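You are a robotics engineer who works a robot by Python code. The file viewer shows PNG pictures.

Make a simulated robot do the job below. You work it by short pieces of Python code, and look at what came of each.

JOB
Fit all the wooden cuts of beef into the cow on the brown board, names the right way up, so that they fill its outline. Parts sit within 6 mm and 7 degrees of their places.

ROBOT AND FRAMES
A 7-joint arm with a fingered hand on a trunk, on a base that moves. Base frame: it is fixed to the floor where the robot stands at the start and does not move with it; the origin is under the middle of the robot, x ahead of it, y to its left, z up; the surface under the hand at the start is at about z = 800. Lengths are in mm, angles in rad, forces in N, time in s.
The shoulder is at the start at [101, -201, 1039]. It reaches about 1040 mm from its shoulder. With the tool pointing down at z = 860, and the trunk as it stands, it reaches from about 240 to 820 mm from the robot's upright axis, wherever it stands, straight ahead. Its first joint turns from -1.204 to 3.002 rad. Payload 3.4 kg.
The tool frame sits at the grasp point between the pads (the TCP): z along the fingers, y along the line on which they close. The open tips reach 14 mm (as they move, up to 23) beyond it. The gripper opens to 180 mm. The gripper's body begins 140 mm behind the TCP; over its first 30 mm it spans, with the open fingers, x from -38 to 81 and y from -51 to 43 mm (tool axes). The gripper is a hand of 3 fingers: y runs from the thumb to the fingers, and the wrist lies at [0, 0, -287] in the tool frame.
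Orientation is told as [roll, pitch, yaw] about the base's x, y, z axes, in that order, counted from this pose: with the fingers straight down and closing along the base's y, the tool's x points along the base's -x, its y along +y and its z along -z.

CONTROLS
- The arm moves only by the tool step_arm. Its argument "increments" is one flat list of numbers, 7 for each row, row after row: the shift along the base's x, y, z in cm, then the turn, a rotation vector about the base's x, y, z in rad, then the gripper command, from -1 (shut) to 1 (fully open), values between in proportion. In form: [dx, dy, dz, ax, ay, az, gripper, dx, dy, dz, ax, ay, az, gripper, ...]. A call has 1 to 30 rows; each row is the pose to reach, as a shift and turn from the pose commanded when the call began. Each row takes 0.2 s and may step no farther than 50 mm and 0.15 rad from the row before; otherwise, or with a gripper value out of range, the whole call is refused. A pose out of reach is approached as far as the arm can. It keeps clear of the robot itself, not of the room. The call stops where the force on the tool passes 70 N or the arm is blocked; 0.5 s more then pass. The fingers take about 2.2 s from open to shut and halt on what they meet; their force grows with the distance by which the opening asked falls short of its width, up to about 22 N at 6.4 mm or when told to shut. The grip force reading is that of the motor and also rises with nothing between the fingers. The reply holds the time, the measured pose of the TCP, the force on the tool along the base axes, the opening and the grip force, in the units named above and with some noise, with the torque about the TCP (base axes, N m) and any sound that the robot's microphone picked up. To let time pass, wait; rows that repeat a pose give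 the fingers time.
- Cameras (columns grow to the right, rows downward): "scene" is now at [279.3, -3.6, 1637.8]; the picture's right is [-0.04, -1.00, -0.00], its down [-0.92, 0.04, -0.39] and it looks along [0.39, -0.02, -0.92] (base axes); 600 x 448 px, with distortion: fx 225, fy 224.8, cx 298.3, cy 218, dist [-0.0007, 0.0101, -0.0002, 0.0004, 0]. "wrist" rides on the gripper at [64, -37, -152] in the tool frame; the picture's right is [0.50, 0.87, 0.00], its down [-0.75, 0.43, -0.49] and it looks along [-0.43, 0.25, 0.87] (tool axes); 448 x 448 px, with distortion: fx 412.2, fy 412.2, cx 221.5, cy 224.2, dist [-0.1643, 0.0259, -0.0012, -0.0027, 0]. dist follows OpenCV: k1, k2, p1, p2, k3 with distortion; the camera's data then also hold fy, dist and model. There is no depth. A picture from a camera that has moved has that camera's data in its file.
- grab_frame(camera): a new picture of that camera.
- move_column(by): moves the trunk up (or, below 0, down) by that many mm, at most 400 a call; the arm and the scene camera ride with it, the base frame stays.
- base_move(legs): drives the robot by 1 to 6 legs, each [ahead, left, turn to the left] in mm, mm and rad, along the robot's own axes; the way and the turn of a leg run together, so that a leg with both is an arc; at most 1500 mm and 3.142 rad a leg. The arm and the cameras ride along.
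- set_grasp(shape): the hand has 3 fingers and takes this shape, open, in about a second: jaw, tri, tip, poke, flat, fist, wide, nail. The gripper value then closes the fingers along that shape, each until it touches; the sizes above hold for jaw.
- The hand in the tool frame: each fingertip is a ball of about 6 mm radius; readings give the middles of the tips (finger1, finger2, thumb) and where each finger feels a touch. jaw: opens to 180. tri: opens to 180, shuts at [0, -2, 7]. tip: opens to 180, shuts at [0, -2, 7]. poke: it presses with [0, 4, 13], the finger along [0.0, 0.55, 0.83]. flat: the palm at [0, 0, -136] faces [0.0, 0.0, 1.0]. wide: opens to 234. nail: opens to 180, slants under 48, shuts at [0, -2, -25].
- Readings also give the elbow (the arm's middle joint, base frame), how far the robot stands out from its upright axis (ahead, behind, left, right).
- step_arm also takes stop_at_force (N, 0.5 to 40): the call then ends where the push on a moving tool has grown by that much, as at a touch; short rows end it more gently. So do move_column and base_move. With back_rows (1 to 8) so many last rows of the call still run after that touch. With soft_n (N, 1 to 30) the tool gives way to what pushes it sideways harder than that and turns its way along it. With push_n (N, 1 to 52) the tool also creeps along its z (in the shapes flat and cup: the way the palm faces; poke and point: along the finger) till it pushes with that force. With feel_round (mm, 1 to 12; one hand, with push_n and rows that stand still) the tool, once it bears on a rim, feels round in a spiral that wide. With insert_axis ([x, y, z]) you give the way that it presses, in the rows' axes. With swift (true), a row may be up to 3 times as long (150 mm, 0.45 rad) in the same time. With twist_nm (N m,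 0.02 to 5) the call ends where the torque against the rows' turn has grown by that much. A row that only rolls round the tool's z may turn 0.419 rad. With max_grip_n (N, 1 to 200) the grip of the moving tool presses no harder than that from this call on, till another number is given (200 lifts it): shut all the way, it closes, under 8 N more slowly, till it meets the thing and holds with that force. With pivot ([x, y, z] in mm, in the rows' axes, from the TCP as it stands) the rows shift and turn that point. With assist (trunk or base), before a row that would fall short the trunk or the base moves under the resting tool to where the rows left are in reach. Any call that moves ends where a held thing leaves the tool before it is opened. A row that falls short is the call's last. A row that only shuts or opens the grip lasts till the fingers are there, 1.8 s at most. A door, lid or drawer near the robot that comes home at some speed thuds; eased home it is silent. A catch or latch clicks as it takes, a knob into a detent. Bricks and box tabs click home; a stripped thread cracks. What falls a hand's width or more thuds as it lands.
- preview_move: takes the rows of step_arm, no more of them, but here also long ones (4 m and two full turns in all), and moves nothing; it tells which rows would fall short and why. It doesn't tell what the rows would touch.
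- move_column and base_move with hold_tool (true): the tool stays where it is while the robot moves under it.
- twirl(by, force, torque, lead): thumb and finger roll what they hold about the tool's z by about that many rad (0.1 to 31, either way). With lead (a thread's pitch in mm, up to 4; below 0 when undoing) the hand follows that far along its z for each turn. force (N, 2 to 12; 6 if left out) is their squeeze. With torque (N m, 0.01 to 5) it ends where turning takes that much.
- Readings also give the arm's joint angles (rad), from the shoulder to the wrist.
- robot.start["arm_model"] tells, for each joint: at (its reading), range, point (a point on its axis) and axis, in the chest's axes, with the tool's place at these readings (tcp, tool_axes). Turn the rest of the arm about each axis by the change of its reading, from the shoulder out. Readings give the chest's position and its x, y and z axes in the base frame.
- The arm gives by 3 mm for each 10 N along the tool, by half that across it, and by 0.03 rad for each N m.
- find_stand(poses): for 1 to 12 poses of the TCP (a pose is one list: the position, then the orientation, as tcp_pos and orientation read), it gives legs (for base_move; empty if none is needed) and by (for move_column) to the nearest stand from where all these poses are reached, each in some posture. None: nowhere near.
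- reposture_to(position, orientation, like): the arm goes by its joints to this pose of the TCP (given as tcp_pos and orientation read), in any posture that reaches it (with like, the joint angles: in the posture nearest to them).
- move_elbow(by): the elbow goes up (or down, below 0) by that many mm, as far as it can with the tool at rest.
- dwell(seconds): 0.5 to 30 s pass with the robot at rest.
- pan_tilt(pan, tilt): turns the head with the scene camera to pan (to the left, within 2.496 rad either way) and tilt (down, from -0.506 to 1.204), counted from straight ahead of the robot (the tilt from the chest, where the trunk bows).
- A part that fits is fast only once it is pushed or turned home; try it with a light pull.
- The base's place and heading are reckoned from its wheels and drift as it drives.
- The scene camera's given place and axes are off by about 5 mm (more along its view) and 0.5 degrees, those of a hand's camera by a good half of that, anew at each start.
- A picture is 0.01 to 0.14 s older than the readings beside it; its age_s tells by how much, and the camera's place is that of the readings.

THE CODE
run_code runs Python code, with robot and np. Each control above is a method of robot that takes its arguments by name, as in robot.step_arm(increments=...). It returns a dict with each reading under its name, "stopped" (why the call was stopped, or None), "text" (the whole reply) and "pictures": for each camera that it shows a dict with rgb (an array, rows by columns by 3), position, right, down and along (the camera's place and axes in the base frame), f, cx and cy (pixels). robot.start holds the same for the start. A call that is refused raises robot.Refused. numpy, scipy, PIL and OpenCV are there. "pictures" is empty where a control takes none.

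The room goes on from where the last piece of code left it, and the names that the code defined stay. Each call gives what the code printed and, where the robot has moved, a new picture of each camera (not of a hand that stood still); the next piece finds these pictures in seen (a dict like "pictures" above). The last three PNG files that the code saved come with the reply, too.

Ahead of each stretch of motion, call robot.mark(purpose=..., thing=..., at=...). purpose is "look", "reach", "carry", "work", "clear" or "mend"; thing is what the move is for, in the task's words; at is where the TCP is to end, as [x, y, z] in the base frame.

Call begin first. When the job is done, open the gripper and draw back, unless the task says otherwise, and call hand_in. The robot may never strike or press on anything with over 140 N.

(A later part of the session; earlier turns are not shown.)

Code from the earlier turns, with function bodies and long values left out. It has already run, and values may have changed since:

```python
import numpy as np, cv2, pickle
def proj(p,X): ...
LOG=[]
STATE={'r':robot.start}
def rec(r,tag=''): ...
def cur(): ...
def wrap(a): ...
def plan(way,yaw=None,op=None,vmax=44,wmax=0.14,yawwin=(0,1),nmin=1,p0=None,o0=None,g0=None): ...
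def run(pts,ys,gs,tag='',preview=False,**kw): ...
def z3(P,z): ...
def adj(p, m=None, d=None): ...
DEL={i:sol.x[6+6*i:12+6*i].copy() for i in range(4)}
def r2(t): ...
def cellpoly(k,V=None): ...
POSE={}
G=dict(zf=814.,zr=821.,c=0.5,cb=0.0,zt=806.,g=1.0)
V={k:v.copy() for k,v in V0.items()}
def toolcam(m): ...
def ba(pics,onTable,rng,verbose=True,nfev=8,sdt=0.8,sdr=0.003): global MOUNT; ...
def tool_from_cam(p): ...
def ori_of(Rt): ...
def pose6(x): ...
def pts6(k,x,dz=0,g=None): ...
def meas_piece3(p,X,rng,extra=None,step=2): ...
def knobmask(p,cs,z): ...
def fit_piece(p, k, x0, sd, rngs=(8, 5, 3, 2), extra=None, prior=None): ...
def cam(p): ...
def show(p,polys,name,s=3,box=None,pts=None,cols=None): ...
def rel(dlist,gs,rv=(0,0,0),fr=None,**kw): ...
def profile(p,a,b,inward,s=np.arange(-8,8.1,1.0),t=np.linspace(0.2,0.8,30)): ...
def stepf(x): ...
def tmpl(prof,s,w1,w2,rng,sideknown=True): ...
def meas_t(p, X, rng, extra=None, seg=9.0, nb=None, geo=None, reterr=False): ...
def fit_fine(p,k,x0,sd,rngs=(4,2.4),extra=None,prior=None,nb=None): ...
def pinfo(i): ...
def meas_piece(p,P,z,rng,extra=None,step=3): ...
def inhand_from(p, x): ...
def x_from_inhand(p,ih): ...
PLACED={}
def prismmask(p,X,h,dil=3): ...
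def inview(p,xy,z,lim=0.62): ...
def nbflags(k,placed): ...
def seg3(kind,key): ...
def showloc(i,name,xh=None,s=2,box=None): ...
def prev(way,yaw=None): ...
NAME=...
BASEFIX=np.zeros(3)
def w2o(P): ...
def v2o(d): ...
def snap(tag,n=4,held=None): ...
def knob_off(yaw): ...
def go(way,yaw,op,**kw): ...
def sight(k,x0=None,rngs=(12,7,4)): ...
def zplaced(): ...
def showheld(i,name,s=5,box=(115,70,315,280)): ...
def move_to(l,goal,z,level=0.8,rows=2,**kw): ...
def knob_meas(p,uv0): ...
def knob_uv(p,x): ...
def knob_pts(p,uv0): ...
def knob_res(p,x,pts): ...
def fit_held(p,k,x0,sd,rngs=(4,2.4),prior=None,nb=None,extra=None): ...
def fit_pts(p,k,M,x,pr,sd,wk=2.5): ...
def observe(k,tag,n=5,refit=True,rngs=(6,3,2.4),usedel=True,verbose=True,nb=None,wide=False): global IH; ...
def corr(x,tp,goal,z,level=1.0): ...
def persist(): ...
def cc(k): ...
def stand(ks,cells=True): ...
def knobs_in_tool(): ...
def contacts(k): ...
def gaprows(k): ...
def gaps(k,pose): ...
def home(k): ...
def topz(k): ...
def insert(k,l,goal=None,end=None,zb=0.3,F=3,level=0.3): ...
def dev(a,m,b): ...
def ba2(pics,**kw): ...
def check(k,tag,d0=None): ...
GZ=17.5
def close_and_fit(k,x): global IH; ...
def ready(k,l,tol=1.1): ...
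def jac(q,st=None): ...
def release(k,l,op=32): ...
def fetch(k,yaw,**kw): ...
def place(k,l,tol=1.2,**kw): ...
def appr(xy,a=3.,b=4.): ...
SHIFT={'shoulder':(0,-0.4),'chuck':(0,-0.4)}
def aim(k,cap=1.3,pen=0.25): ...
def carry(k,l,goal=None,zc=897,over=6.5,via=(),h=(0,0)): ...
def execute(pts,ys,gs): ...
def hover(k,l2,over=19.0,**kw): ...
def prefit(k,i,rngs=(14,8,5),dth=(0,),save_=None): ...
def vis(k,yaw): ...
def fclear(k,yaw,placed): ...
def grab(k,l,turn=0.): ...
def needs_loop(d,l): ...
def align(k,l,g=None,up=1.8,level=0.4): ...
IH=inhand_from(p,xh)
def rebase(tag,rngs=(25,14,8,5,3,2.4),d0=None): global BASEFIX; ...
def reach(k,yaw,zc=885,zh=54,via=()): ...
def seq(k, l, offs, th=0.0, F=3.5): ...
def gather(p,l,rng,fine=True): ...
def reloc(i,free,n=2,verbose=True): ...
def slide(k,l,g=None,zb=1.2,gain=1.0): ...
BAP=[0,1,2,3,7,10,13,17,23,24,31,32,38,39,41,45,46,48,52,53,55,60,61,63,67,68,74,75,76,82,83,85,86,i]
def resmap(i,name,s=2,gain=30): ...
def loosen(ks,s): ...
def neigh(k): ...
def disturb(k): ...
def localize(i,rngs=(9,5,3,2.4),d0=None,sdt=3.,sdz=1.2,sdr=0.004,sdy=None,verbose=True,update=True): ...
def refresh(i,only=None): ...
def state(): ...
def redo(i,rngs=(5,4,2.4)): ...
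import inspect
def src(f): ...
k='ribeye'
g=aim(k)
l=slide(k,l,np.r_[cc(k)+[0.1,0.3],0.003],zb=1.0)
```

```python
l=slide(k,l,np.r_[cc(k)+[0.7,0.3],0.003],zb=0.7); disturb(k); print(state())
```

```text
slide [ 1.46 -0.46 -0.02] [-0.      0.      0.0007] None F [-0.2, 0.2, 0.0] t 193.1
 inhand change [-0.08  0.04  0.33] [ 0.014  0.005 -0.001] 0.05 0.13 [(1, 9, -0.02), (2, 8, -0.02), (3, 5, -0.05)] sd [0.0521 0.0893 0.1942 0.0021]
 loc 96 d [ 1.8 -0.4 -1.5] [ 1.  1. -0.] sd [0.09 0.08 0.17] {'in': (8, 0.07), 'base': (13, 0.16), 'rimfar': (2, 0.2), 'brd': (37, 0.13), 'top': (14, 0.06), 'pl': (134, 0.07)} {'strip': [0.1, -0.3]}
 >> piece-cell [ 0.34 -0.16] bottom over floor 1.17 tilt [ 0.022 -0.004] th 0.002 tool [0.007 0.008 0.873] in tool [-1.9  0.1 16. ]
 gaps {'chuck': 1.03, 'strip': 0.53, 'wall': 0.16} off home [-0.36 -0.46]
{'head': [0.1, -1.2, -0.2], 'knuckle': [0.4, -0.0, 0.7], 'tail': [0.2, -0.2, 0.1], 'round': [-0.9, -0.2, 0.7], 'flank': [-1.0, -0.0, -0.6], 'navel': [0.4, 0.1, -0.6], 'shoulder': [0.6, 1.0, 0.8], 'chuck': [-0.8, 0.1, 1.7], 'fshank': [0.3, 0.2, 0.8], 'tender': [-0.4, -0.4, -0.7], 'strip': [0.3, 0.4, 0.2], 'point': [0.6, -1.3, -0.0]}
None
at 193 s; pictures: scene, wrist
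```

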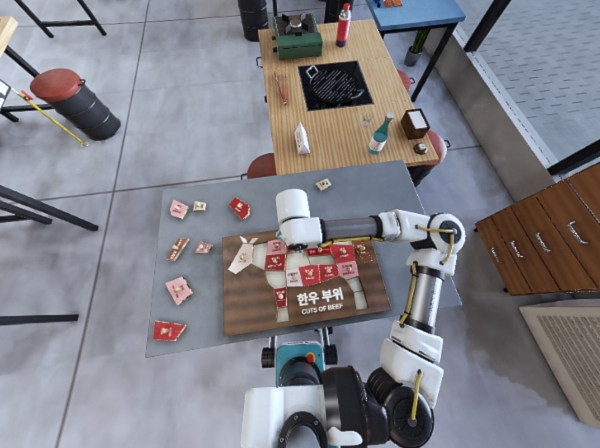

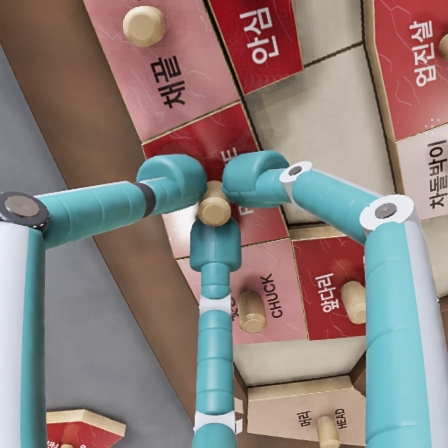

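```python
l=release(k,l); print(state())
for j in ['hfoot','hshank','rump','neck','srib','skirt','brisket','ffoot']:
    print(j,np.round(POSE[j],2),cc(j).round(0),[(round(y,1),round(vis(j,y),2),round(fclear(j,y,PLACED))) for y in np.arange(-3,3.1,0.3)])
```

```text
sd [0.1  0.08 0.18] {'in': (8, 0.06), 'base': (18, 0.08), 'rimfar': (14, 0.09), 'brd': (47, 0.16), 'top': (38, 0.13), 'pl': (161, 0.1)} {'point': [-0.0, -0.3], 'strip': [0.2, -0.4]}
 == placed ribeye [ 0.47 -0.35] 0.0009 0.04 [(1, 8, -0.01), (2, 6, -0.01)] free fit z -0.26 tilt [0.006 0.05 ] {'chuck': 1.28, 'strip': 0.74, 'wall': 0.06}
{'head': [0.1, -1.2, -0.2], 'knuckle': [0.4, -0.0, 0.7], 'tail': [0.2, -0.2, 0.1], 'round': [-0.9, -0.2, 0.7], 'flank': [-1.0, -0.0, -0.6], 'navel': [0.3, 0.1, -0.6], 'shoulder': [0.7, 1.0, 0.6], 'chuck': [-0.9, -0.0, 0.8], 'fshank': [0.3, 0.2, 0.8], 'tender': [-0.3, -0.4, -0.7], 'strip': [0.4, -0.0, 0.2], 'point': [0.6, -1.7, 0.3], 'ribeye': [0.5, -0.4, 0.1]}
None
hfoot [ 865.62 -130.42   -1.19] [ 400. -215.] [(np.float64(-3.0), np.float64(2.7), 70), (np.float64(-2.7), np.float64(1.99), 65), (np.float64(-2.4), np.float64(2.14), 62), (np.float64(-2.1), np.float64(9.75), 63), (np.float64(-1.8), np.float64(0.76), 67), (np.float64(-1.5), np.float64(1.21), 73), (np.float64(-1.2), np.float64(1.92), 76), (np.float64(-0.9), np.float64(0.83), 69), (np.float64(-0.6), np.float64(0.75), 65), (np.float64(-0.3), np.float64(0.7), 62), (np.float64(-0.0), np.float64(1.18), 63), (np.float64(0.3), np.float64(2.44), 67), (np.float64(0.6), np.float64(1.3), 73), (np.float64(0.9), np.float64(0.97), 76), (np.float64(1.2), np.float64(0.97), 69), (np.float64(1.5), np.float64(1.13), 65), (np.float64(1.8), np.float64(1.69), 62), (np.float64(2.1), np.float64(2.2), 63), (np.float64(2.4), np.float64(0.71),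 67), (np.float64(2.7), np.float64(0.59), 73), (np.float64(3.0), np.float64(0.69), 76)]
hshank [606.57 343.06   1.05] [ 453. -204.] [(np.float64(-3.0), np.float64(1.09), 21), (np.float64(-2.7), np.float64(1.19), 14), (np.float64(-2.4), np.float64(0.96), 10), (np.float64(-2.1), np.float64(0.63), 10), (np.float64(-1.8), np.float64(0.68), 14), (np.float64(-1.5), np.float64(2.35), 20), (np.float64(-1.2), np.float64(2.36), 28), (np.float64(-0.9), np.float64(3.88), 21), (np.float64(-0.6), np.float64(0.87), 14), (np.float64(-0.3), np.float64(0.59), 10), (np.float64(-0.0), np.float64(0.56), 10), (np.float64(0.3), np.float64(0.91), 14), (np.float64(0.6), np.float64(1.37), 21), (np.float64(0.9), np.float64(3.82), 28), (np.float64(1.2), np.float64(1.34), 21), (np.float64(1.5), np.float64(0.79), 14), (np.float64(1.8), np.float64(1.75), 10), (np.float64(2.1), np.float64(3.04), 10), (np.float64(2.4), np.float64(1.0), 14), (np.float64(2.7), np.float64(1.17), 21), (np.float64(3.0), np.float64(0.87), 28)]
rump [768.5  216.32  -0.79] [ 622. -168.] [(np.float64(-3.0), np.float64(0.41), 22), (np.float64(-2.7), np.float64(0.53), 29), (np.float64(-2.4), np.float64(0.41), 30), (np.float64(-2.1), np.float64(0.4), 23), (np.float64(-1.8), np.float64(0.38), 17), (np.float64(-1.5), np.float64(0.52), 15), (np.float64(-1.2), np.float64(0.48), 17), (np.float64(-0.9), np.float64(0.47), 22), (np.float64(-0.6), np.float64(0.52), 29), (np.float64(-0.3), np.float64(0.38), 30), (np.float64(-0.0), np.float64(0.36), 23), (np.float64(0.3), np.float64(0.36), 17), (np.float64(0.6), np.float64(0.39), 15), (np.float64(0.9), np.float64(0.47), 17), (np.float64(1.2), np.float64(0.41), 22), (np.float64(1.5), np.float64(0.37), 29), (np.float64(1.8), np.float64(0.51), 30), (np.float64(2.1), np.float64(0.53), 22), (np.float64(2.4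), np.float64(0.51), 17), (np.float64(2.7), np.float64(0.39), 15), (np.float64(3.0), np.float64(0.36), 17)]
neck [332.73 424.64   1.51] [570. 128.] [(np.float64(-3.0), np.float64(0.44), 20), (np.float64(-2.7), np.float64(0.44), 21), (np.float64(-2.4), np.float64(0.42), 23), (np.float64(-2.1), np.float64(0.43), 27), (np.float64(-1.8), np.float64(0.53), 24), (np.float64(-1.5), np.float64(0.44), 24), (np.float64(-1.2), np.float64(0.64), 22), (np.float64(-0.9), np.float64(0.41), 20), (np.float64(-0.6), np.float64(0.41), 21), (np.float64(-0.3), np.float64(0.47), 23), (np.float64(-0.0), np.float64(0.49), 26), (np.float64(0.3), np.float64(0.73), 24), (np.float64(0.6), np.float64(0.44), 24), (np.float64(0.9), np.float64(0.44), 22), (np.float64(1.2), np.float64(0.57), 20), (np.float64(1.5), np.float64(0.69), 21), (np.float64(1.8), np.float64(0.42), 23), (np.float64(2.1), np.float64(0.42), 26), (np.float64(2.4), np.float64(0.43), 24), (np.float64(2.7), np.float64(0.39), 24), (np.float64(3.0), np.float64(0.62), 22)]
srib [460.61 409.12  -1.13] [546.  -7.] [(np.float64(-3.0), np.float64(0.45), 19), (np.float64(-2.7), np.float64(0.6), 15), (np.float64(-2.4), np.float64(0.44), 14), (np.float64(-2.1), np.float64(0.36), 17), (np.float64(-1.8), np.float64(0.38), 22), (np.float64(-1.5), np.float64(0.42), 24), (np.float64(-1.2), np.float64(0.61), 26), (np.float64(-0.9), np.float64(0.62), 19), (np.float64(-0.6), np.float64(0.37), 14), (np.float64(-0.3), np.float64(0.38), 14), (np.float64(-0.0), np.float64(0.48), 17), (np.float64(0.3), np.float64(0.7), 22), (np.float64(0.6), np.float64(0.41), 24), (np.float64(0.9), np.float64(0.38), 25), (np.float64(1.2), np.float64(0.35), 19), (np.float64(1.5), np.float64(0.35), 14), (np.float64(1.8), np.float64(0.57), 14), (np.float64(2.1), np.float64(0.46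), 17), (np.float64(2.4), np.float64(0.37), 22), (np.float64(2.7), np.float64(0.38), 24), (np.float64(3.0), np.float64(0.38), 25)]
skirt [608.6  440.27   1.14] [542. -98.] [(np.float64(-3.0), np.float64(0.43), 3), (np.float64(-2.7), np.float64(0.5), -4), (np.float64(-2.4), np.float64(0.5), -9), (np.float64(-2.1), np.float64(0.55), -6), (np.float64(-1.8), np.float64(0.46), 1), (np.float64(-1.5), np.float64(0.48), 5), (np.float64(-1.2), np.float64(0.87), 3), (np.float64(-0.9), np.float64(0.48), 3), (np.float64(-0.6), np.float64(0.81), -4), (np.float64(-0.3), np.float64(0.48), -9), (np.float64(-0.0), np.float64(0.43), -6), (np.float64(0.3), np.float64(0.43), 1), (np.float64(0.6), np.float64(0.48), 5), (np.float64(0.9), np.float64(0.47), 3), (np.float64(1.2), np.float64(0.56), 3), (np.float64(1.5), np.float64(0.44), -4), (np.float64(1.8), np.float64(0.51), -9), (np.float64(2.1), np.float64(0.46), -6), (np.float64(2.4), np.float64(0.67), 2), (np.float64(2.7), np.float64(0.54), 5), (np.float64(3.0), np.float64(0.43), 3)]
brisket [780.76 470.25  -0.48] [482.  68.] [(np.float64(-3.0), np.float64(0.54), 17), (np.float64(-2.7), np.float64(0.66), 14), (np.float64(-2.4), np.float64(0.54), 14), (np.float64(-2.1), np.float64(0.45), 17), (np.float64(-1.8), np.float64(0.44), 19), (np.float64(-1.5), np.float64(0.51), 21), (np.float64(-1.2), np.float64(1.03), 20), (np.float64(-0.9), np.float64(0.45), 17), (np.float64(-0.6), np.float64(0.42), 14), (np.float64(-0.3), np.float64(0.4), 14), (np.float64(-0.0), np.float64(0.41), 17), (np.float64(0.3), np.float64(0.57), 19), (np.float64(0.6), np.float64(0.52), 20), (np.float64(0.9), np.float64(0.42), 20), (np.float64(1.2), np.float64(0.41), 17), (np.float64(1.5), np.float64(0.5), 13), (np.float64(1.8), np.float64(1.0), 14), (np.float64(2.1), np.float64(0.62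), 17), (np.float64(2.4), np.float64(0.46), 19), (np.float64(2.7), np.float64(0.41), 20), (np.float64(3.0), np.float64(0.42), 20)]
ffoot [790.82 384.72  -1.71] [366.  48.] [(np.float64(-3.0), np.float64(5.81), 17), (np.float64(-2.7), np.float64(31.62), 13), (np.float64(-2.4), np.float64(4.4), 13), (np.float64(-2.1), np.float64(1.03), 17), (np.float64(-1.8), np.float64(0.77), 23), (np.float64(-1.5), np.float64(1.32), 31), (np.float64(-1.2), np.float64(2.07), 23), (np.float64(-0.9), np.float64(1.3), 17), (np.float64(-0.6), np.float64(2.44), 13), (np.float64(-0.3), np.float64(2.44), 13), (np.float64(-0.0), np.float64(4.3), 17), (np.float64(0.3), np.float64(5.16), 24), (np.float64(0.6), np.float64(2.74), 31), (np.float64(0.9), np.float64(1.09), 23), (np.float64(1.2), np.float64(4.03), 17), (np.float64(1.5), np.float64(2.97), 13), (np.float64(1.8), np.float64(2.06), 13), (np.float64(2.1), np.float64(3.68), 17), (np.float64(2.4), np.float64(1.28), 24), (np.float64(2.7), np.float64(1.16), 31), (np.float64(3.0), np.float64(1.03), 23)]
at 195 s; pictures: scene, wrist, b.png
```

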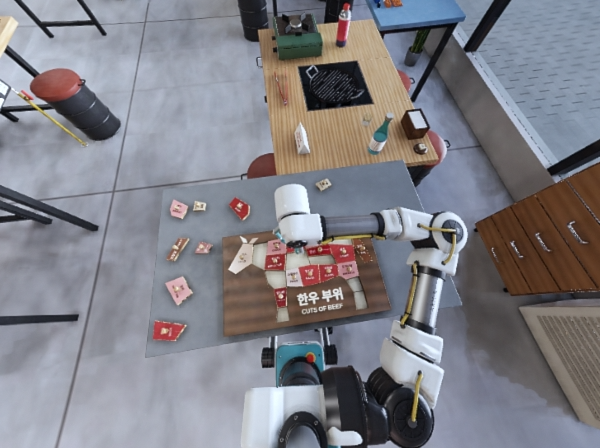

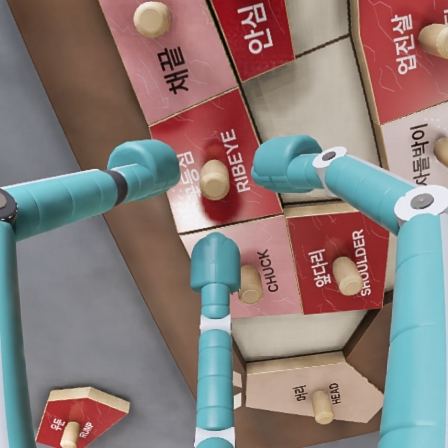

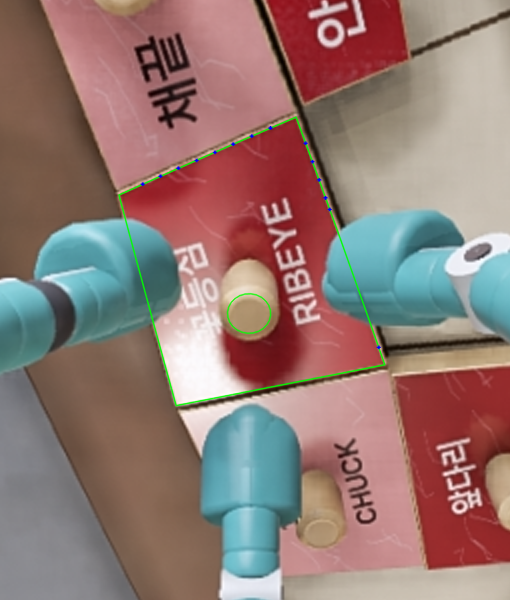

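```python
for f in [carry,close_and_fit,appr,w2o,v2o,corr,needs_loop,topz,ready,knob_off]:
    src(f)
def hprev(B,way):
    # way: list of (x,y,z,yaw) world; B hypothetical base pose
    b0=np.array(STATE['r']['robot x, y, heading']); a=b0[2]-B[2]; R=np.array([[np.cos(a),-np.sin(a)],[np.sin(a),np.cos(a)]])
    W=[np.r_[b0[:2]+R@(np.array(w[:2])-B[:2]),w[2]] for w in way]; return prev(W,[w[3]+a for w in way])
B=np.array([-22,292,0.3])
PL={'hfoot':0.9,'hshank':-0.1,'rump':-0.1,'neck':-0.7,'skirt':0.6,'srib':0.8,'brisket':0.9,'ffoot':0.9}
for j,y in PL.items():
    yp=y+POSE[j][2]; way=[(*POSE[j][:2],890,yp),(*POSE[j][:2],830,yp),(*POSE[j][:2],897,yp),(*cc(j),897,y),(*cc(j),846,y)]
    if j=='hfoot': way=way[3:]
    print(j,round(yp,2),y,hprev(B,way)[:500])
```

```text
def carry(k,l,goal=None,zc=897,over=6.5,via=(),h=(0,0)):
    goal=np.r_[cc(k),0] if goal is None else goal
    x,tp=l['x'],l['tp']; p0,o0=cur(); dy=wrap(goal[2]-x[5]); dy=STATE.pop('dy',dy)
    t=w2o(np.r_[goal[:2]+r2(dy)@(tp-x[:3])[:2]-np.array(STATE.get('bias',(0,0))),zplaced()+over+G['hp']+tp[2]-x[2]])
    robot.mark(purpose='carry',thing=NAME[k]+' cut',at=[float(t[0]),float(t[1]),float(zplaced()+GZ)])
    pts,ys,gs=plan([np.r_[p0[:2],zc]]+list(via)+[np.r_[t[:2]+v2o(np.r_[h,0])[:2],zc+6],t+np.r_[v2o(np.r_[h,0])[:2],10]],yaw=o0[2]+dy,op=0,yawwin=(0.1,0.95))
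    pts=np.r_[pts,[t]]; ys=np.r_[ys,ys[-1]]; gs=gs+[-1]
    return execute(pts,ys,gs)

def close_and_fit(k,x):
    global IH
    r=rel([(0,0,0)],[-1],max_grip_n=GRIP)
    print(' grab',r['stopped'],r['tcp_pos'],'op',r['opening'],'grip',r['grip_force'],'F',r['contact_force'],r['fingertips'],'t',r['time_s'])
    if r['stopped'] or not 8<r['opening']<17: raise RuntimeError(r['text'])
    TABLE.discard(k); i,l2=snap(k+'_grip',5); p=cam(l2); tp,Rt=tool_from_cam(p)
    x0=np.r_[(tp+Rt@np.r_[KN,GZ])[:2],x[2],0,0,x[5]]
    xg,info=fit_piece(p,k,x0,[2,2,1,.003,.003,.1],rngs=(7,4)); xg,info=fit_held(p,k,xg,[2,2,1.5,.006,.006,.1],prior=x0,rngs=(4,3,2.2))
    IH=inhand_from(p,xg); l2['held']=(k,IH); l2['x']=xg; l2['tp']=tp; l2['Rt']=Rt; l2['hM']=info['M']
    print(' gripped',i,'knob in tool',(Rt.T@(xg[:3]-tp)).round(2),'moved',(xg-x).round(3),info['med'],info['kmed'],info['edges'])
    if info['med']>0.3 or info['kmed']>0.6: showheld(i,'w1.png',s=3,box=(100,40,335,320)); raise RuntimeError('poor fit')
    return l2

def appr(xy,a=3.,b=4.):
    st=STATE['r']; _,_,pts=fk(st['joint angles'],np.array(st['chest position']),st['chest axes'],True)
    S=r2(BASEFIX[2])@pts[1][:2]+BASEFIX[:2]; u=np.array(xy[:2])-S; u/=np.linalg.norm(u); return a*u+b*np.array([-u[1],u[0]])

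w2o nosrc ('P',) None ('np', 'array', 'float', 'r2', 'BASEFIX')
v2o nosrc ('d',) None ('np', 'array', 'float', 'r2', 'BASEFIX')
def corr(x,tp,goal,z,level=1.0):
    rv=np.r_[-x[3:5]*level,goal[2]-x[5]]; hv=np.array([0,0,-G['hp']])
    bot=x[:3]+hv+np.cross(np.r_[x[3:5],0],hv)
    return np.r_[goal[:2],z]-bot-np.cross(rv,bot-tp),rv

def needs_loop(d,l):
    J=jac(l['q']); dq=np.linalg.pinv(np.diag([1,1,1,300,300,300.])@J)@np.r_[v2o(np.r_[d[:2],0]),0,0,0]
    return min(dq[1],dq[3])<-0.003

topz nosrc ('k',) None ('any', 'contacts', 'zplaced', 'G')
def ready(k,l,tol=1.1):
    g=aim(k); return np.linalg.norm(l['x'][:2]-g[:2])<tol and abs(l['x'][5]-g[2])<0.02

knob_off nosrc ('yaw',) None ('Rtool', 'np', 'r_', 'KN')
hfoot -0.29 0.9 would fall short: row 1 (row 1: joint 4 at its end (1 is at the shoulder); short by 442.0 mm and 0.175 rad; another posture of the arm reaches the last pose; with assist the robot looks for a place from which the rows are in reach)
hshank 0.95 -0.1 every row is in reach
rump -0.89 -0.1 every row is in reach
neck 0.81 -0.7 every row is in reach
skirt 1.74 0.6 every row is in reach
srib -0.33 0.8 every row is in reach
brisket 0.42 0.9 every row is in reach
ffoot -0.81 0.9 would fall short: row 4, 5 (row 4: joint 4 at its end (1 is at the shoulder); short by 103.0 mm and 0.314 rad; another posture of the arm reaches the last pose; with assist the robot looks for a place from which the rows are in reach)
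at 195 s; pictures: scene, wrist
```

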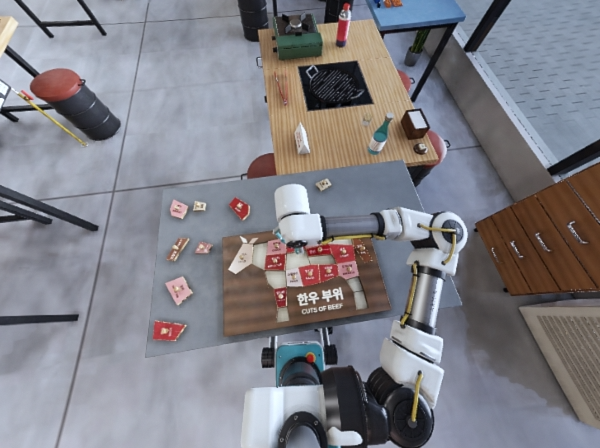

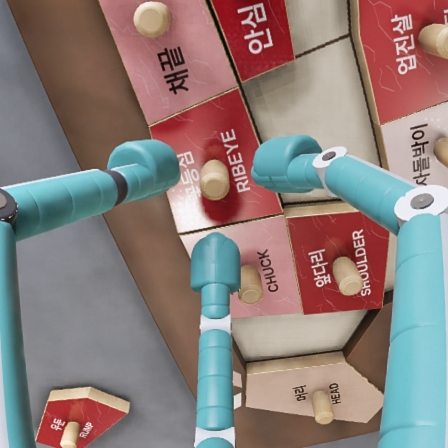

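```python
for y in (0.9,-0.5):
    print(y,hprev(B,[(640,60,897,y),(520,-120,897,y),(*cc('hfoot'),897,y),(*cc('hfoot'),846,y)]))
print(prev([(620,-10,890),(*POSE['hfoot'][:2],885),(*POSE['hfoot'][:2],830),(*POSE['hfoot'][:2],897),(650,-250,897)],[0.87,-0.29,-0.29,-0.29,0.6]))
import matplotlib; matplotlib.use('Agg'); import matplotlib.pyplot as plt
fig,ax=plt.subplots(figsize=(11,8))
for j in NAME:
    P=cellpoly(j,V); P=np.r_[P,P[:1]]; ax.plot(-P[:,1],P[:,0],'k-',lw=.6); c=cc(j); ax.text(-c[1],c[0],j,ha='center',color='k' if j in PLACED else 'r')
ax.set_aspect('equal'); ax.grid(alpha=.3); fig.tight_layout(); fig.savefig('m.png',dpi=90)
```

```text
0.9 every row is in reach
-0.5 every row is in reach
every row is in reach
Traceback (most recent call last):
  File "code98", line 4, in <module>
    import matplotlib; matplotlib.use('Agg'); import matplotlib.pyplot as plt
    ^^^^^^^^^^^^^^^^^
ModuleNotFoundError: No module named 'matplotlib'
at 195 s; pictures: scene, wrist
```

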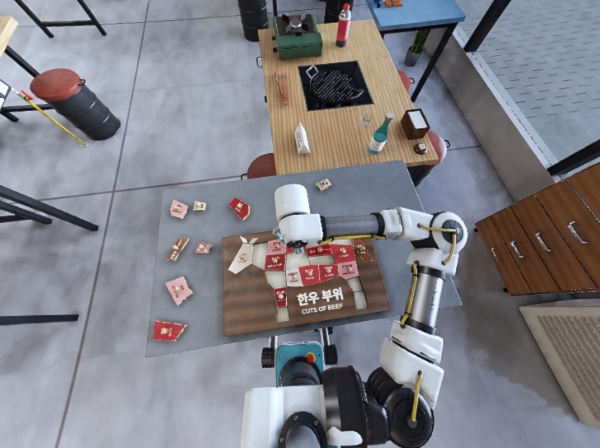

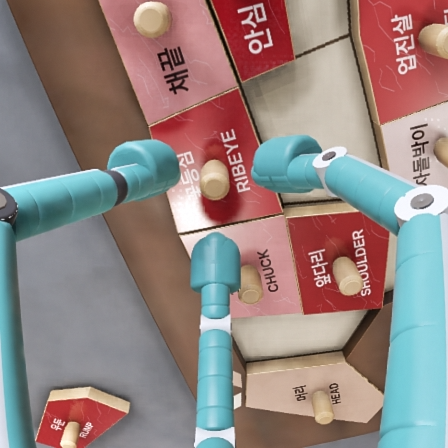

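```python
import cv2
from PIL import Image
def mapimg(name='m.png',s=1.7,x0=700,y0=290):
    im=np.full((int(380*s),int(600*s),3),255,np.uint8); f=lambda P:np.round(np.c_[(y0-P[:,1])*s,(x0-P[:,0])*s]).astype(np.int32)
    for j in NAME:
        cv2.polylines(im,[f(cellpoly(j,V))],True,(0,0,0),1,cv2.LINE_AA); c=f(cc(j)[None])[0]
        cv2.putText(im,j,(int(c[0])-22,int(c[1])),0,.45,(0,0,0) if j in PLACED else (255,0,0),1,cv2.LINE_AA)
    Image.fromarray(im).save(name)
mapimg()
k='hfoot'; reach(k,-0.27); l=sight(k)
```

```text
go 11 rows None [866.6, -130.1, 867.7] [0.0, -0.006, -0.271] q [1.991, 0.377, -1.499, 1.173, 1.639, -1.737, -0.492] F [0.0, 0.4, -0.4] op 42.3 t 198.5
 sight 98 hfoot [ 864.221 -129.345  814.746    0.      -0.001   -1.184] vs [ 865.62 -130.42   -1.19] 0.09 [(1, 10, -0.06), (2, 1, -0.01), (3, 5, -0.09)]
at 199 s; pictures: scene, wrist, m.png, a.png
```

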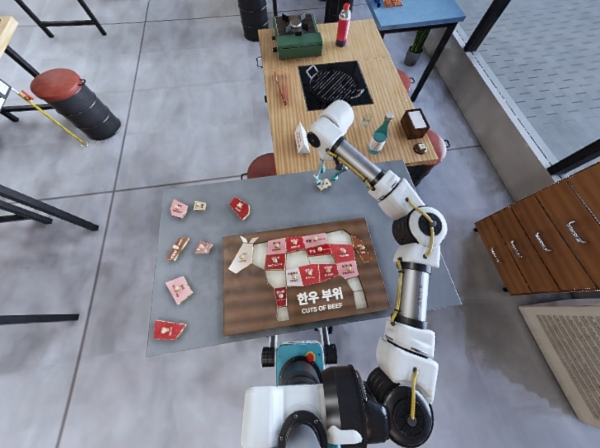

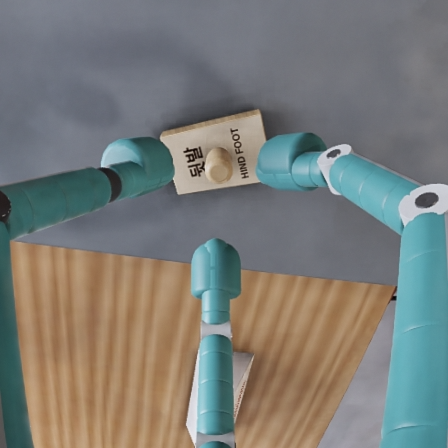

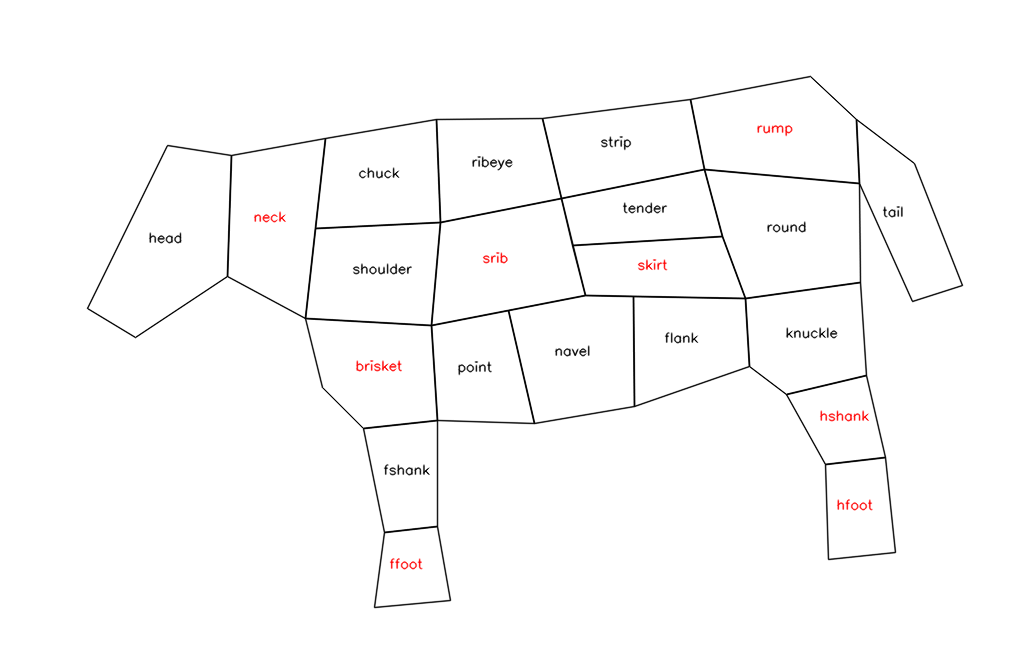

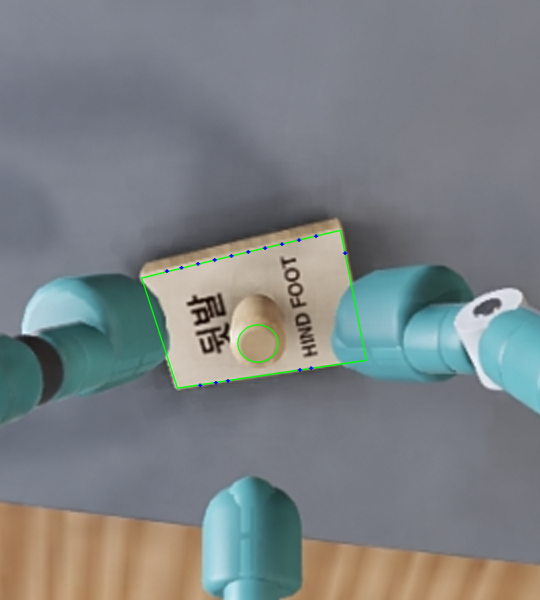

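```python
l2=grab(k,l); showheld(len(LOG)-1,'w1.png',s=3,box=(100,60,335,300))
```

```text
grab None [861.7, -128.5, 828.9] op 8.3 grip 7.9 F [-0.9, -0.9, 0.9] [[9.5, 4.5, 7.9], [-10.1, 6.0, 7.5], [0.8, -10.4, 6.9]] t 201.2
 gripped 99 knob in tool [-1.06  0.28 16.66] moved [-2.863 -0.342 -1.395 -0.009  0.005  0.02 ] 0.16 0.18 [(0, 1, -1.92), (1, 8, 0.09), (3, 4, 0.13)]
at 201 s; pictures: scene, wrist, w1.png
```

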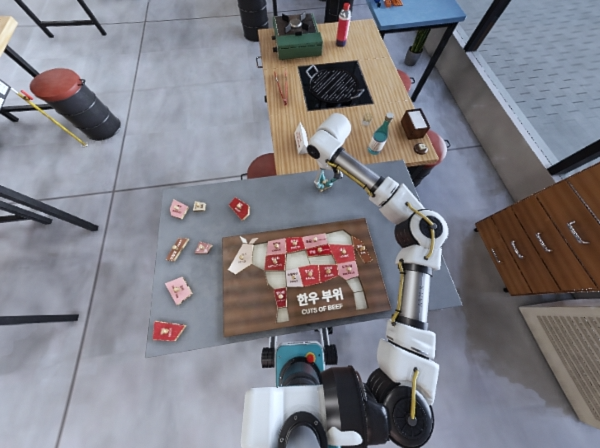

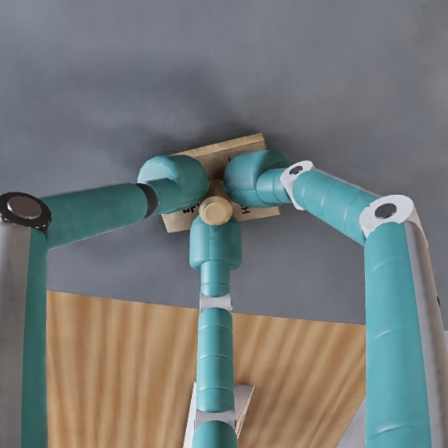

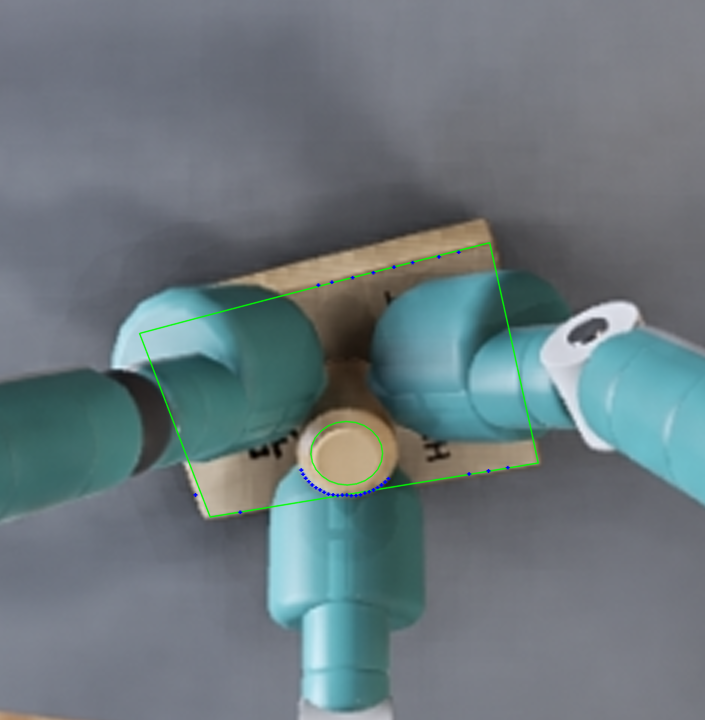

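```python
def legs_to(poses):
    b=np.array(STATE['r']['robot x, y, heading'],float); out=[]
    for P in poses:
        P=np.array(P,float); th=P[2]-b[2]; d=r2(-b[2])@(P[:2]-b[:2])
        Vm=np.eye(2) if abs(th)<1e-4 else np.array([[np.sin(th),-(1-np.cos(th))],[1-np.cos(th),np.sin(th)]])/th
        out.append([*map(float,np.linalg.solve(Vm,d).round(1)),float(round(th,3))]); b=P
    return out
p0,o0=cur(); yw=o0[2]+wrap(-l2['x'][5])
robot.mark(purpose='carry',thing='hind foot cut',at=[float(cc(k)[0]),float(cc(k)[1]),847.])
execute(*plan([np.r_[p0[:2],897],np.r_[560,-200,905]],yaw=yw,op=0,yawwin=(0.1,1)))
LG=legs_to([(-18,110,0.15),B]); print(LG)
r=rec(robot.base_move(legs=LG,hold_tool=True)); print(STATE['r']['text'])
```

```text
go 11 rows None [559.9, -200.6, 905.4] [-0.003, 0.0, 0.896] q [2.049, 1.026, -1.276, 2.349, 1.979, -1.826, -1.077] F [-0.4, 0.1, 0.4] op 9.2 t 204.0
[[-92.5, 118.6, 0.152], [36.7, 178.5, 0.15]]
time_s: 211.9
tcp_pos: [559.4, -207.8, 903.9]
orientation: [-0.003, 0.007, 0.89]
contact_force: [-0.2, 0.0, -0.4]
torque: [0.0, 0.01, 0.01]
opening: 9.3
grip_force: 8.0
shape: jaw
fingertips: [[8.7, 5.4, 7.9], [-10.5, 5.1, 7.9], [0.3, -11.0, 7.0]]
touch: [[4.5, 2.8, 6.2], [-7.2, 3.7, 7.4], [0.1, -7.3, 6.6]]
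joint angles: [2.007, 1.698, -1.283, 1.815, 1.649, -2.009, -2.032]
elbow: [222.2, -247.0, 1043.6]
trunk travel left (down, up): [-149.0, 393.0]
robot x, y, heading: [-31.2, 294.8, 0.298]
stands out: [460.0, 283.0, 266.0, 741.0]
chest position: [53.9, 310.1, 1043.9]
chest axes: [[0.918, 0.2842, -0.2767], [-0.294, 0.9558, 0.0064], [0.2663, 0.0754, 0.9609]]
head pan, tilt: [-0.042, 1.164]
at 212 s; pictures: scene, wrist
```

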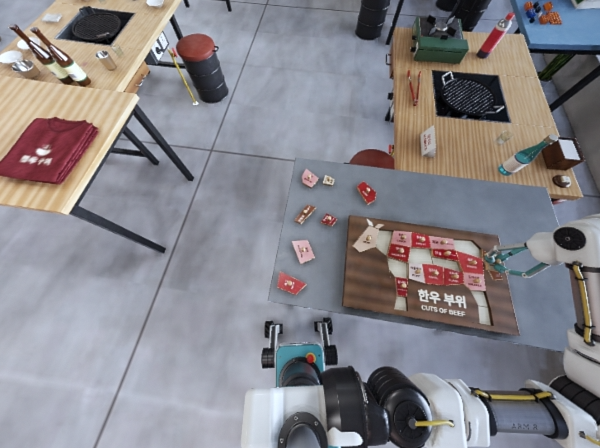

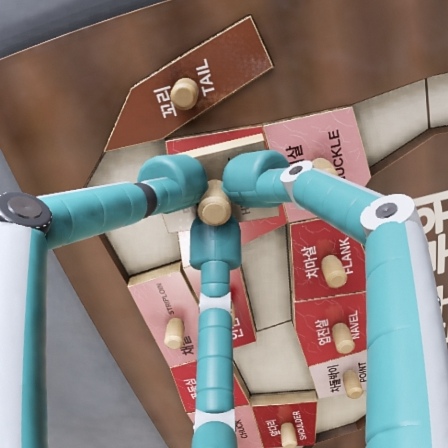

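```python
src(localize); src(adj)
i,lr=snap('standL',5,(k,IH)); p=localize(i,rngs=(30,18,10,6,3.5,2.4),sdt=15,sdy=0.02); showloc(i,'w.png',s=2); print(DEL[i],BASEFIX)
```

```text
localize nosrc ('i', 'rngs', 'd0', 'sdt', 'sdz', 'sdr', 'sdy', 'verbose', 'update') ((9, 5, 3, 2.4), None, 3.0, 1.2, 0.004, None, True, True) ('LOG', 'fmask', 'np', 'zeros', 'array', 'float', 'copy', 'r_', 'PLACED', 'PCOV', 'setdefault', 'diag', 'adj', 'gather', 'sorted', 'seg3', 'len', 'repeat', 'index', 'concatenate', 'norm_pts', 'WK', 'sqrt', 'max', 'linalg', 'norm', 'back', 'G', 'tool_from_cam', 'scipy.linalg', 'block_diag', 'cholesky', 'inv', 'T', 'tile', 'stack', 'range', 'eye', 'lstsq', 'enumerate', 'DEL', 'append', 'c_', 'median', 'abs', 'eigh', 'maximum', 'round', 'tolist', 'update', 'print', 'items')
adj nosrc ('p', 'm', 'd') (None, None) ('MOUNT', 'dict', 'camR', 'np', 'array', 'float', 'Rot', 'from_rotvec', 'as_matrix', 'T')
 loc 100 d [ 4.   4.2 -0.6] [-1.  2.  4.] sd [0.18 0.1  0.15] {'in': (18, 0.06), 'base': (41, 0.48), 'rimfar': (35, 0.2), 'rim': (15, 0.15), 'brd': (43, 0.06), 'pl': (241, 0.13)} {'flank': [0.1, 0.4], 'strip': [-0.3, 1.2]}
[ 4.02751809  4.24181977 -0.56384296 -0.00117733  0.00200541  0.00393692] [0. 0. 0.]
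at 212 s; pictures: w.png
```

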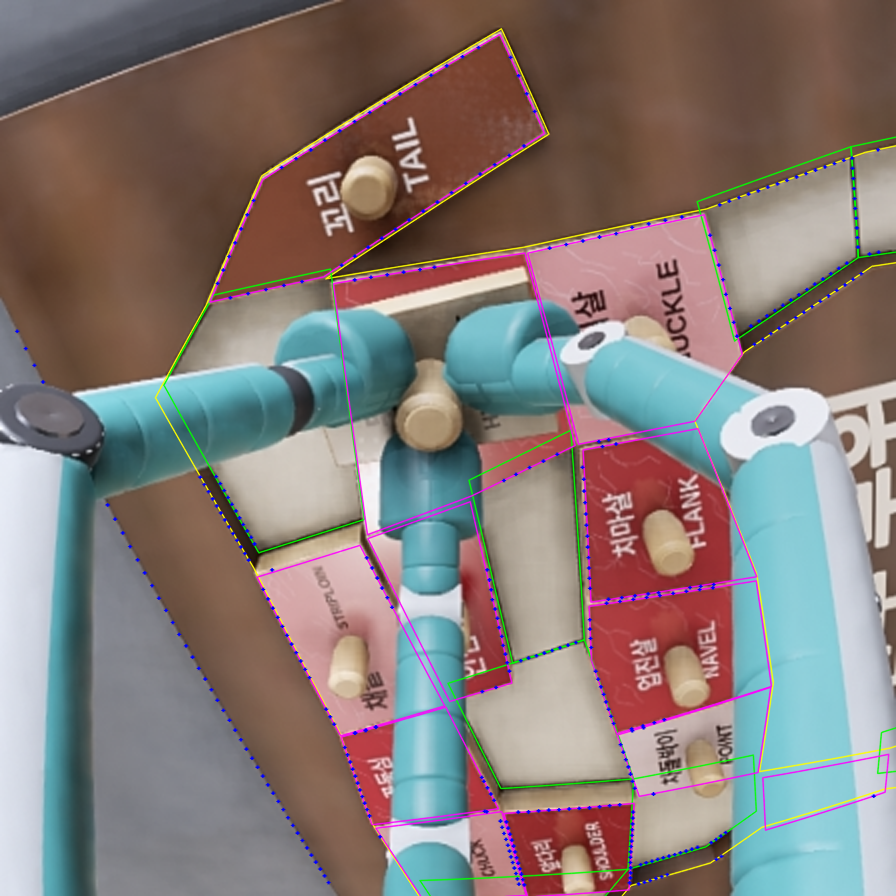

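```python
def setfix(i):
    global BASEFIX
    l=LOG[i]; c0=np.array(cam(l)['position'])[:2] if False else np.array(adj(l,None,np.zeros(6))['position'])[:2]; c1=np.array(adj(l,None,DEL[i])['position'])[:2]; dth=DEL[i][5]
    t=r2(dth)@(BASEFIX[:2]-c0)+c1; BASEFIX=np.r_[t,BASEFIX[2]+dth]; print('BASEFIX',BASEFIX)
def heldnow(i):
    l=LOG[i]; p=adj(l,None,DEL[i]); l['x']=x_from_inhand(p,IH); l['tp'],l['Rt']=tool_from_cam(p); return l
lr=heldnow(i); setfix(i); print(lr['x'].round(3),lr['tp'].round(1),w2o(lr['tp']).round(1),cur())
def glide(k,l,over=19.):
    g=aim(k); h=appr(g,2,2.5); h2=appr(g,2.5,3.5); x,tp=l['x'],l['tp']; p0,o0=cur(); dy=wrap(g[2]-x[5])
    t=w2o(np.r_[g[:2]+h+r2(dy)@(tp-x[:3])[:2]-np.array(STATE.get('bias',(0,0))),zplaced()+over+G['hp']+tp[2]-x[2]])
    robot.mark(purpose='carry',thing=NAME[k]+' cut',at=[float(t[0]),float(t[1]),float(zplaced()+GZ)])
    hh=v2o(np.r_[h2,0]); pts,ys,gs=plan([np.r_[(t+hh)[:2],max(p0[2]-3,t[2]+18)],t+hh+[0,0,10]],yaw=o0[2]+dy,op=0,yawwin=(0,0.95))
    execute(np.r_[pts,[t]],np.r_[ys,ys[-1]],gs+[-1])
    l=observe(k,k+'_hover',rngs=(10,5,3,2.4),usedel=False,wide=True); showloc(len(LOG)-1,'w.png',l['x'],s=2); print(' hover err',(l['x'][:2]-g[:2]-h).round(2),'offset',h.round(1)); return l
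STATE['bias']=(0,0)
l=glide(k,lr)
```

```text
BASEFIX [2.90732394 2.0946508  0.00393692]
[ 562.562 -204.697  889.301   -0.018   -0.002   -0.001] [ 562.2 -205.6  906. ] [ 558.4 -209.9  906. ] (array([ 559.4, -207.8,  903.9]), array([-0.003,  0.007,  0.89 ]))
 go 7 rows None [399.5, -220.6, 880.8] [0.003, 0.002, 0.889] q [1.689, 2.183, -1.091, 2.192, 1.848, -1.798, -2.098] F [-0.4, 1.0, 0.4] op 9.3 t 214.5
 inhand change [ 0.38  0.28 -0.03] [ 0.012  0.001 -0.015] 0.08 0.1 [(0, 1, 0.02), (1, 5, 0.01), (3, 4, -0.01)] sd [0.0894 0.1787 0.3376 0.0036]
 loc 101 d [-1.4  0.3  0.5] [ 1.  0. -0.] sd [0.13 0.13 0.44] {'in': (7, 0.02), 'rim': (26, 0.15), 'base': (20, 0.89), 'brd': (10, 2.49), 'pl': (101, 0.11)} {}
 >> piece-cell [ 2.81 -1.37] bottom over floor 33.68 tilt [0.002 0.   ] th -0.0168 tool [0.002 0.003 0.891] in tool [-1.5  0.2 16.7]
 hover err [-0.39 -1.36] offset [ 3.2 -0. ]
at 214 s; pictures: scene, wrist, w.png
```

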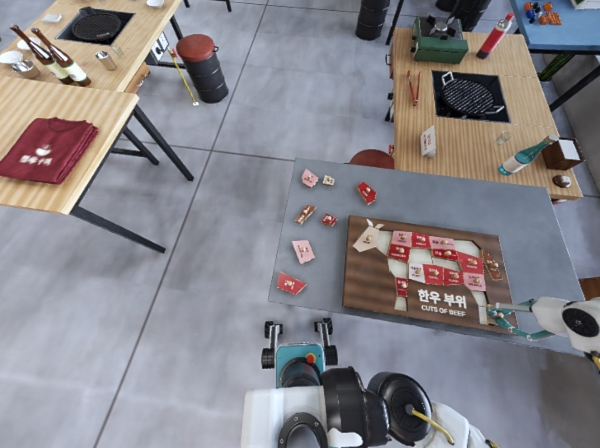

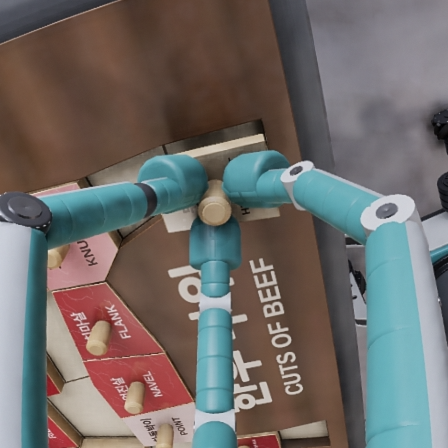

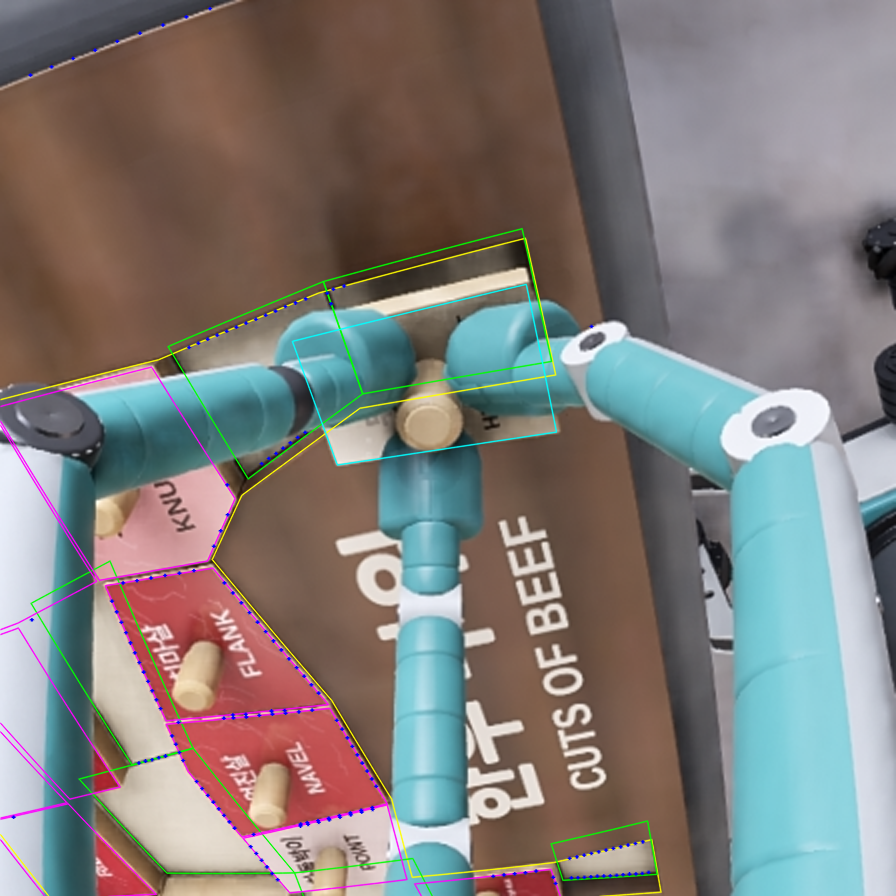

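```python
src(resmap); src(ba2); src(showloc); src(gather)
i=len(LOG)-1
def zoom(i,box,s=5,name='z.png',x=None,gam=0.7):
    l=LOG[i]; p=adj(l,None,DEL[i]); im=np.array(p['rgb'])[box[1]:box[3],box[0]:box[2]]
    im=(255*(im/255.)**gam).astype(np.uint8); im=cv2.resize(im,None,fx=s,fy=s,interpolation=cv2.INTER_CUBIC)
    f=lambda X:np.round(((proj(p,X)-box[:2])+.5)*s-.5).astype(int)
    for j in NAME:
        if j in PLACED: continue
        P=cellpoly(j,V)
        for z,c in ((G['zr'],(255,255,0)),(G['zf'],(0,255,0))):
            for q in f(z3(P,z)): cv2.circle(im,(int(q[0]),int(q[1])),3,c,1,cv2.LINE_AA)
    if x is not None:
        for q in f(pts6(l['held'][0],x)): cv2.circle(im,(int(q[0]),int(q[1])),3,(0,255,255),1,cv2.LINE_AA)
    Image.fromarray(im).save(name)
zoom(i,(75,100,295,260),s=5,x=l['x']); print(cellpoly('hfoot',V).round(2),cellpoly('hshank',V).round(2)); print(BAP)
```

```text
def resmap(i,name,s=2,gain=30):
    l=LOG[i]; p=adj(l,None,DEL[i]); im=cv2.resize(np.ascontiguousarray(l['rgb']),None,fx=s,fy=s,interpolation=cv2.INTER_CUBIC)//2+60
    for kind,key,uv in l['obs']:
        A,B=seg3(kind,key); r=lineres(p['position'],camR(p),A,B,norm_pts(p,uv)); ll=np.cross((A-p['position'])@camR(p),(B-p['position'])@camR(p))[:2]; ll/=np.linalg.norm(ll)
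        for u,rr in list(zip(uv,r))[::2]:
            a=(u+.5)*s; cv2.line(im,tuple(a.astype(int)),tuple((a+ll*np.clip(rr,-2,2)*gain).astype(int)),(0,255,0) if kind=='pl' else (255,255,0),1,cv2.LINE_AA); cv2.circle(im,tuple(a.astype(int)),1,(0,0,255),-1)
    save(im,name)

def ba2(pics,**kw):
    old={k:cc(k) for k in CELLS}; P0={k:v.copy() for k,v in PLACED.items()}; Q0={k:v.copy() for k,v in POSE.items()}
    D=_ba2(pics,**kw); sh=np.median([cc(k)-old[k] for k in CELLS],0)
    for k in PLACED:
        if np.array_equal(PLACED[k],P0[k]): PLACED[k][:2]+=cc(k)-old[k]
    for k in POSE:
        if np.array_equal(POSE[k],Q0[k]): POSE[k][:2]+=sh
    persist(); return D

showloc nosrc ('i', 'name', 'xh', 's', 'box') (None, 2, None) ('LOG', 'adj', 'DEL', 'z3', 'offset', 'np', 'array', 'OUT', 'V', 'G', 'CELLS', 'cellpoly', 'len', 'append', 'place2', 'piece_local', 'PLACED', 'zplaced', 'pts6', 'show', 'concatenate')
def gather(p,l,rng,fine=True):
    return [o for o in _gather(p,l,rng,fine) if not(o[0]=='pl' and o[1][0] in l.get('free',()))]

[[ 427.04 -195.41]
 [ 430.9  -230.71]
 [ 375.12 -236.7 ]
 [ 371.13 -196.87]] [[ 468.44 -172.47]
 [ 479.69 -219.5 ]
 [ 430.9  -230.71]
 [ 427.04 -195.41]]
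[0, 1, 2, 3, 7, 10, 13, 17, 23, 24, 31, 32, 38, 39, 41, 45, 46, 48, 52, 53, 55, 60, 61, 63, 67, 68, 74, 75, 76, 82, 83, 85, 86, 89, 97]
at 214 s; pictures: z.png
```

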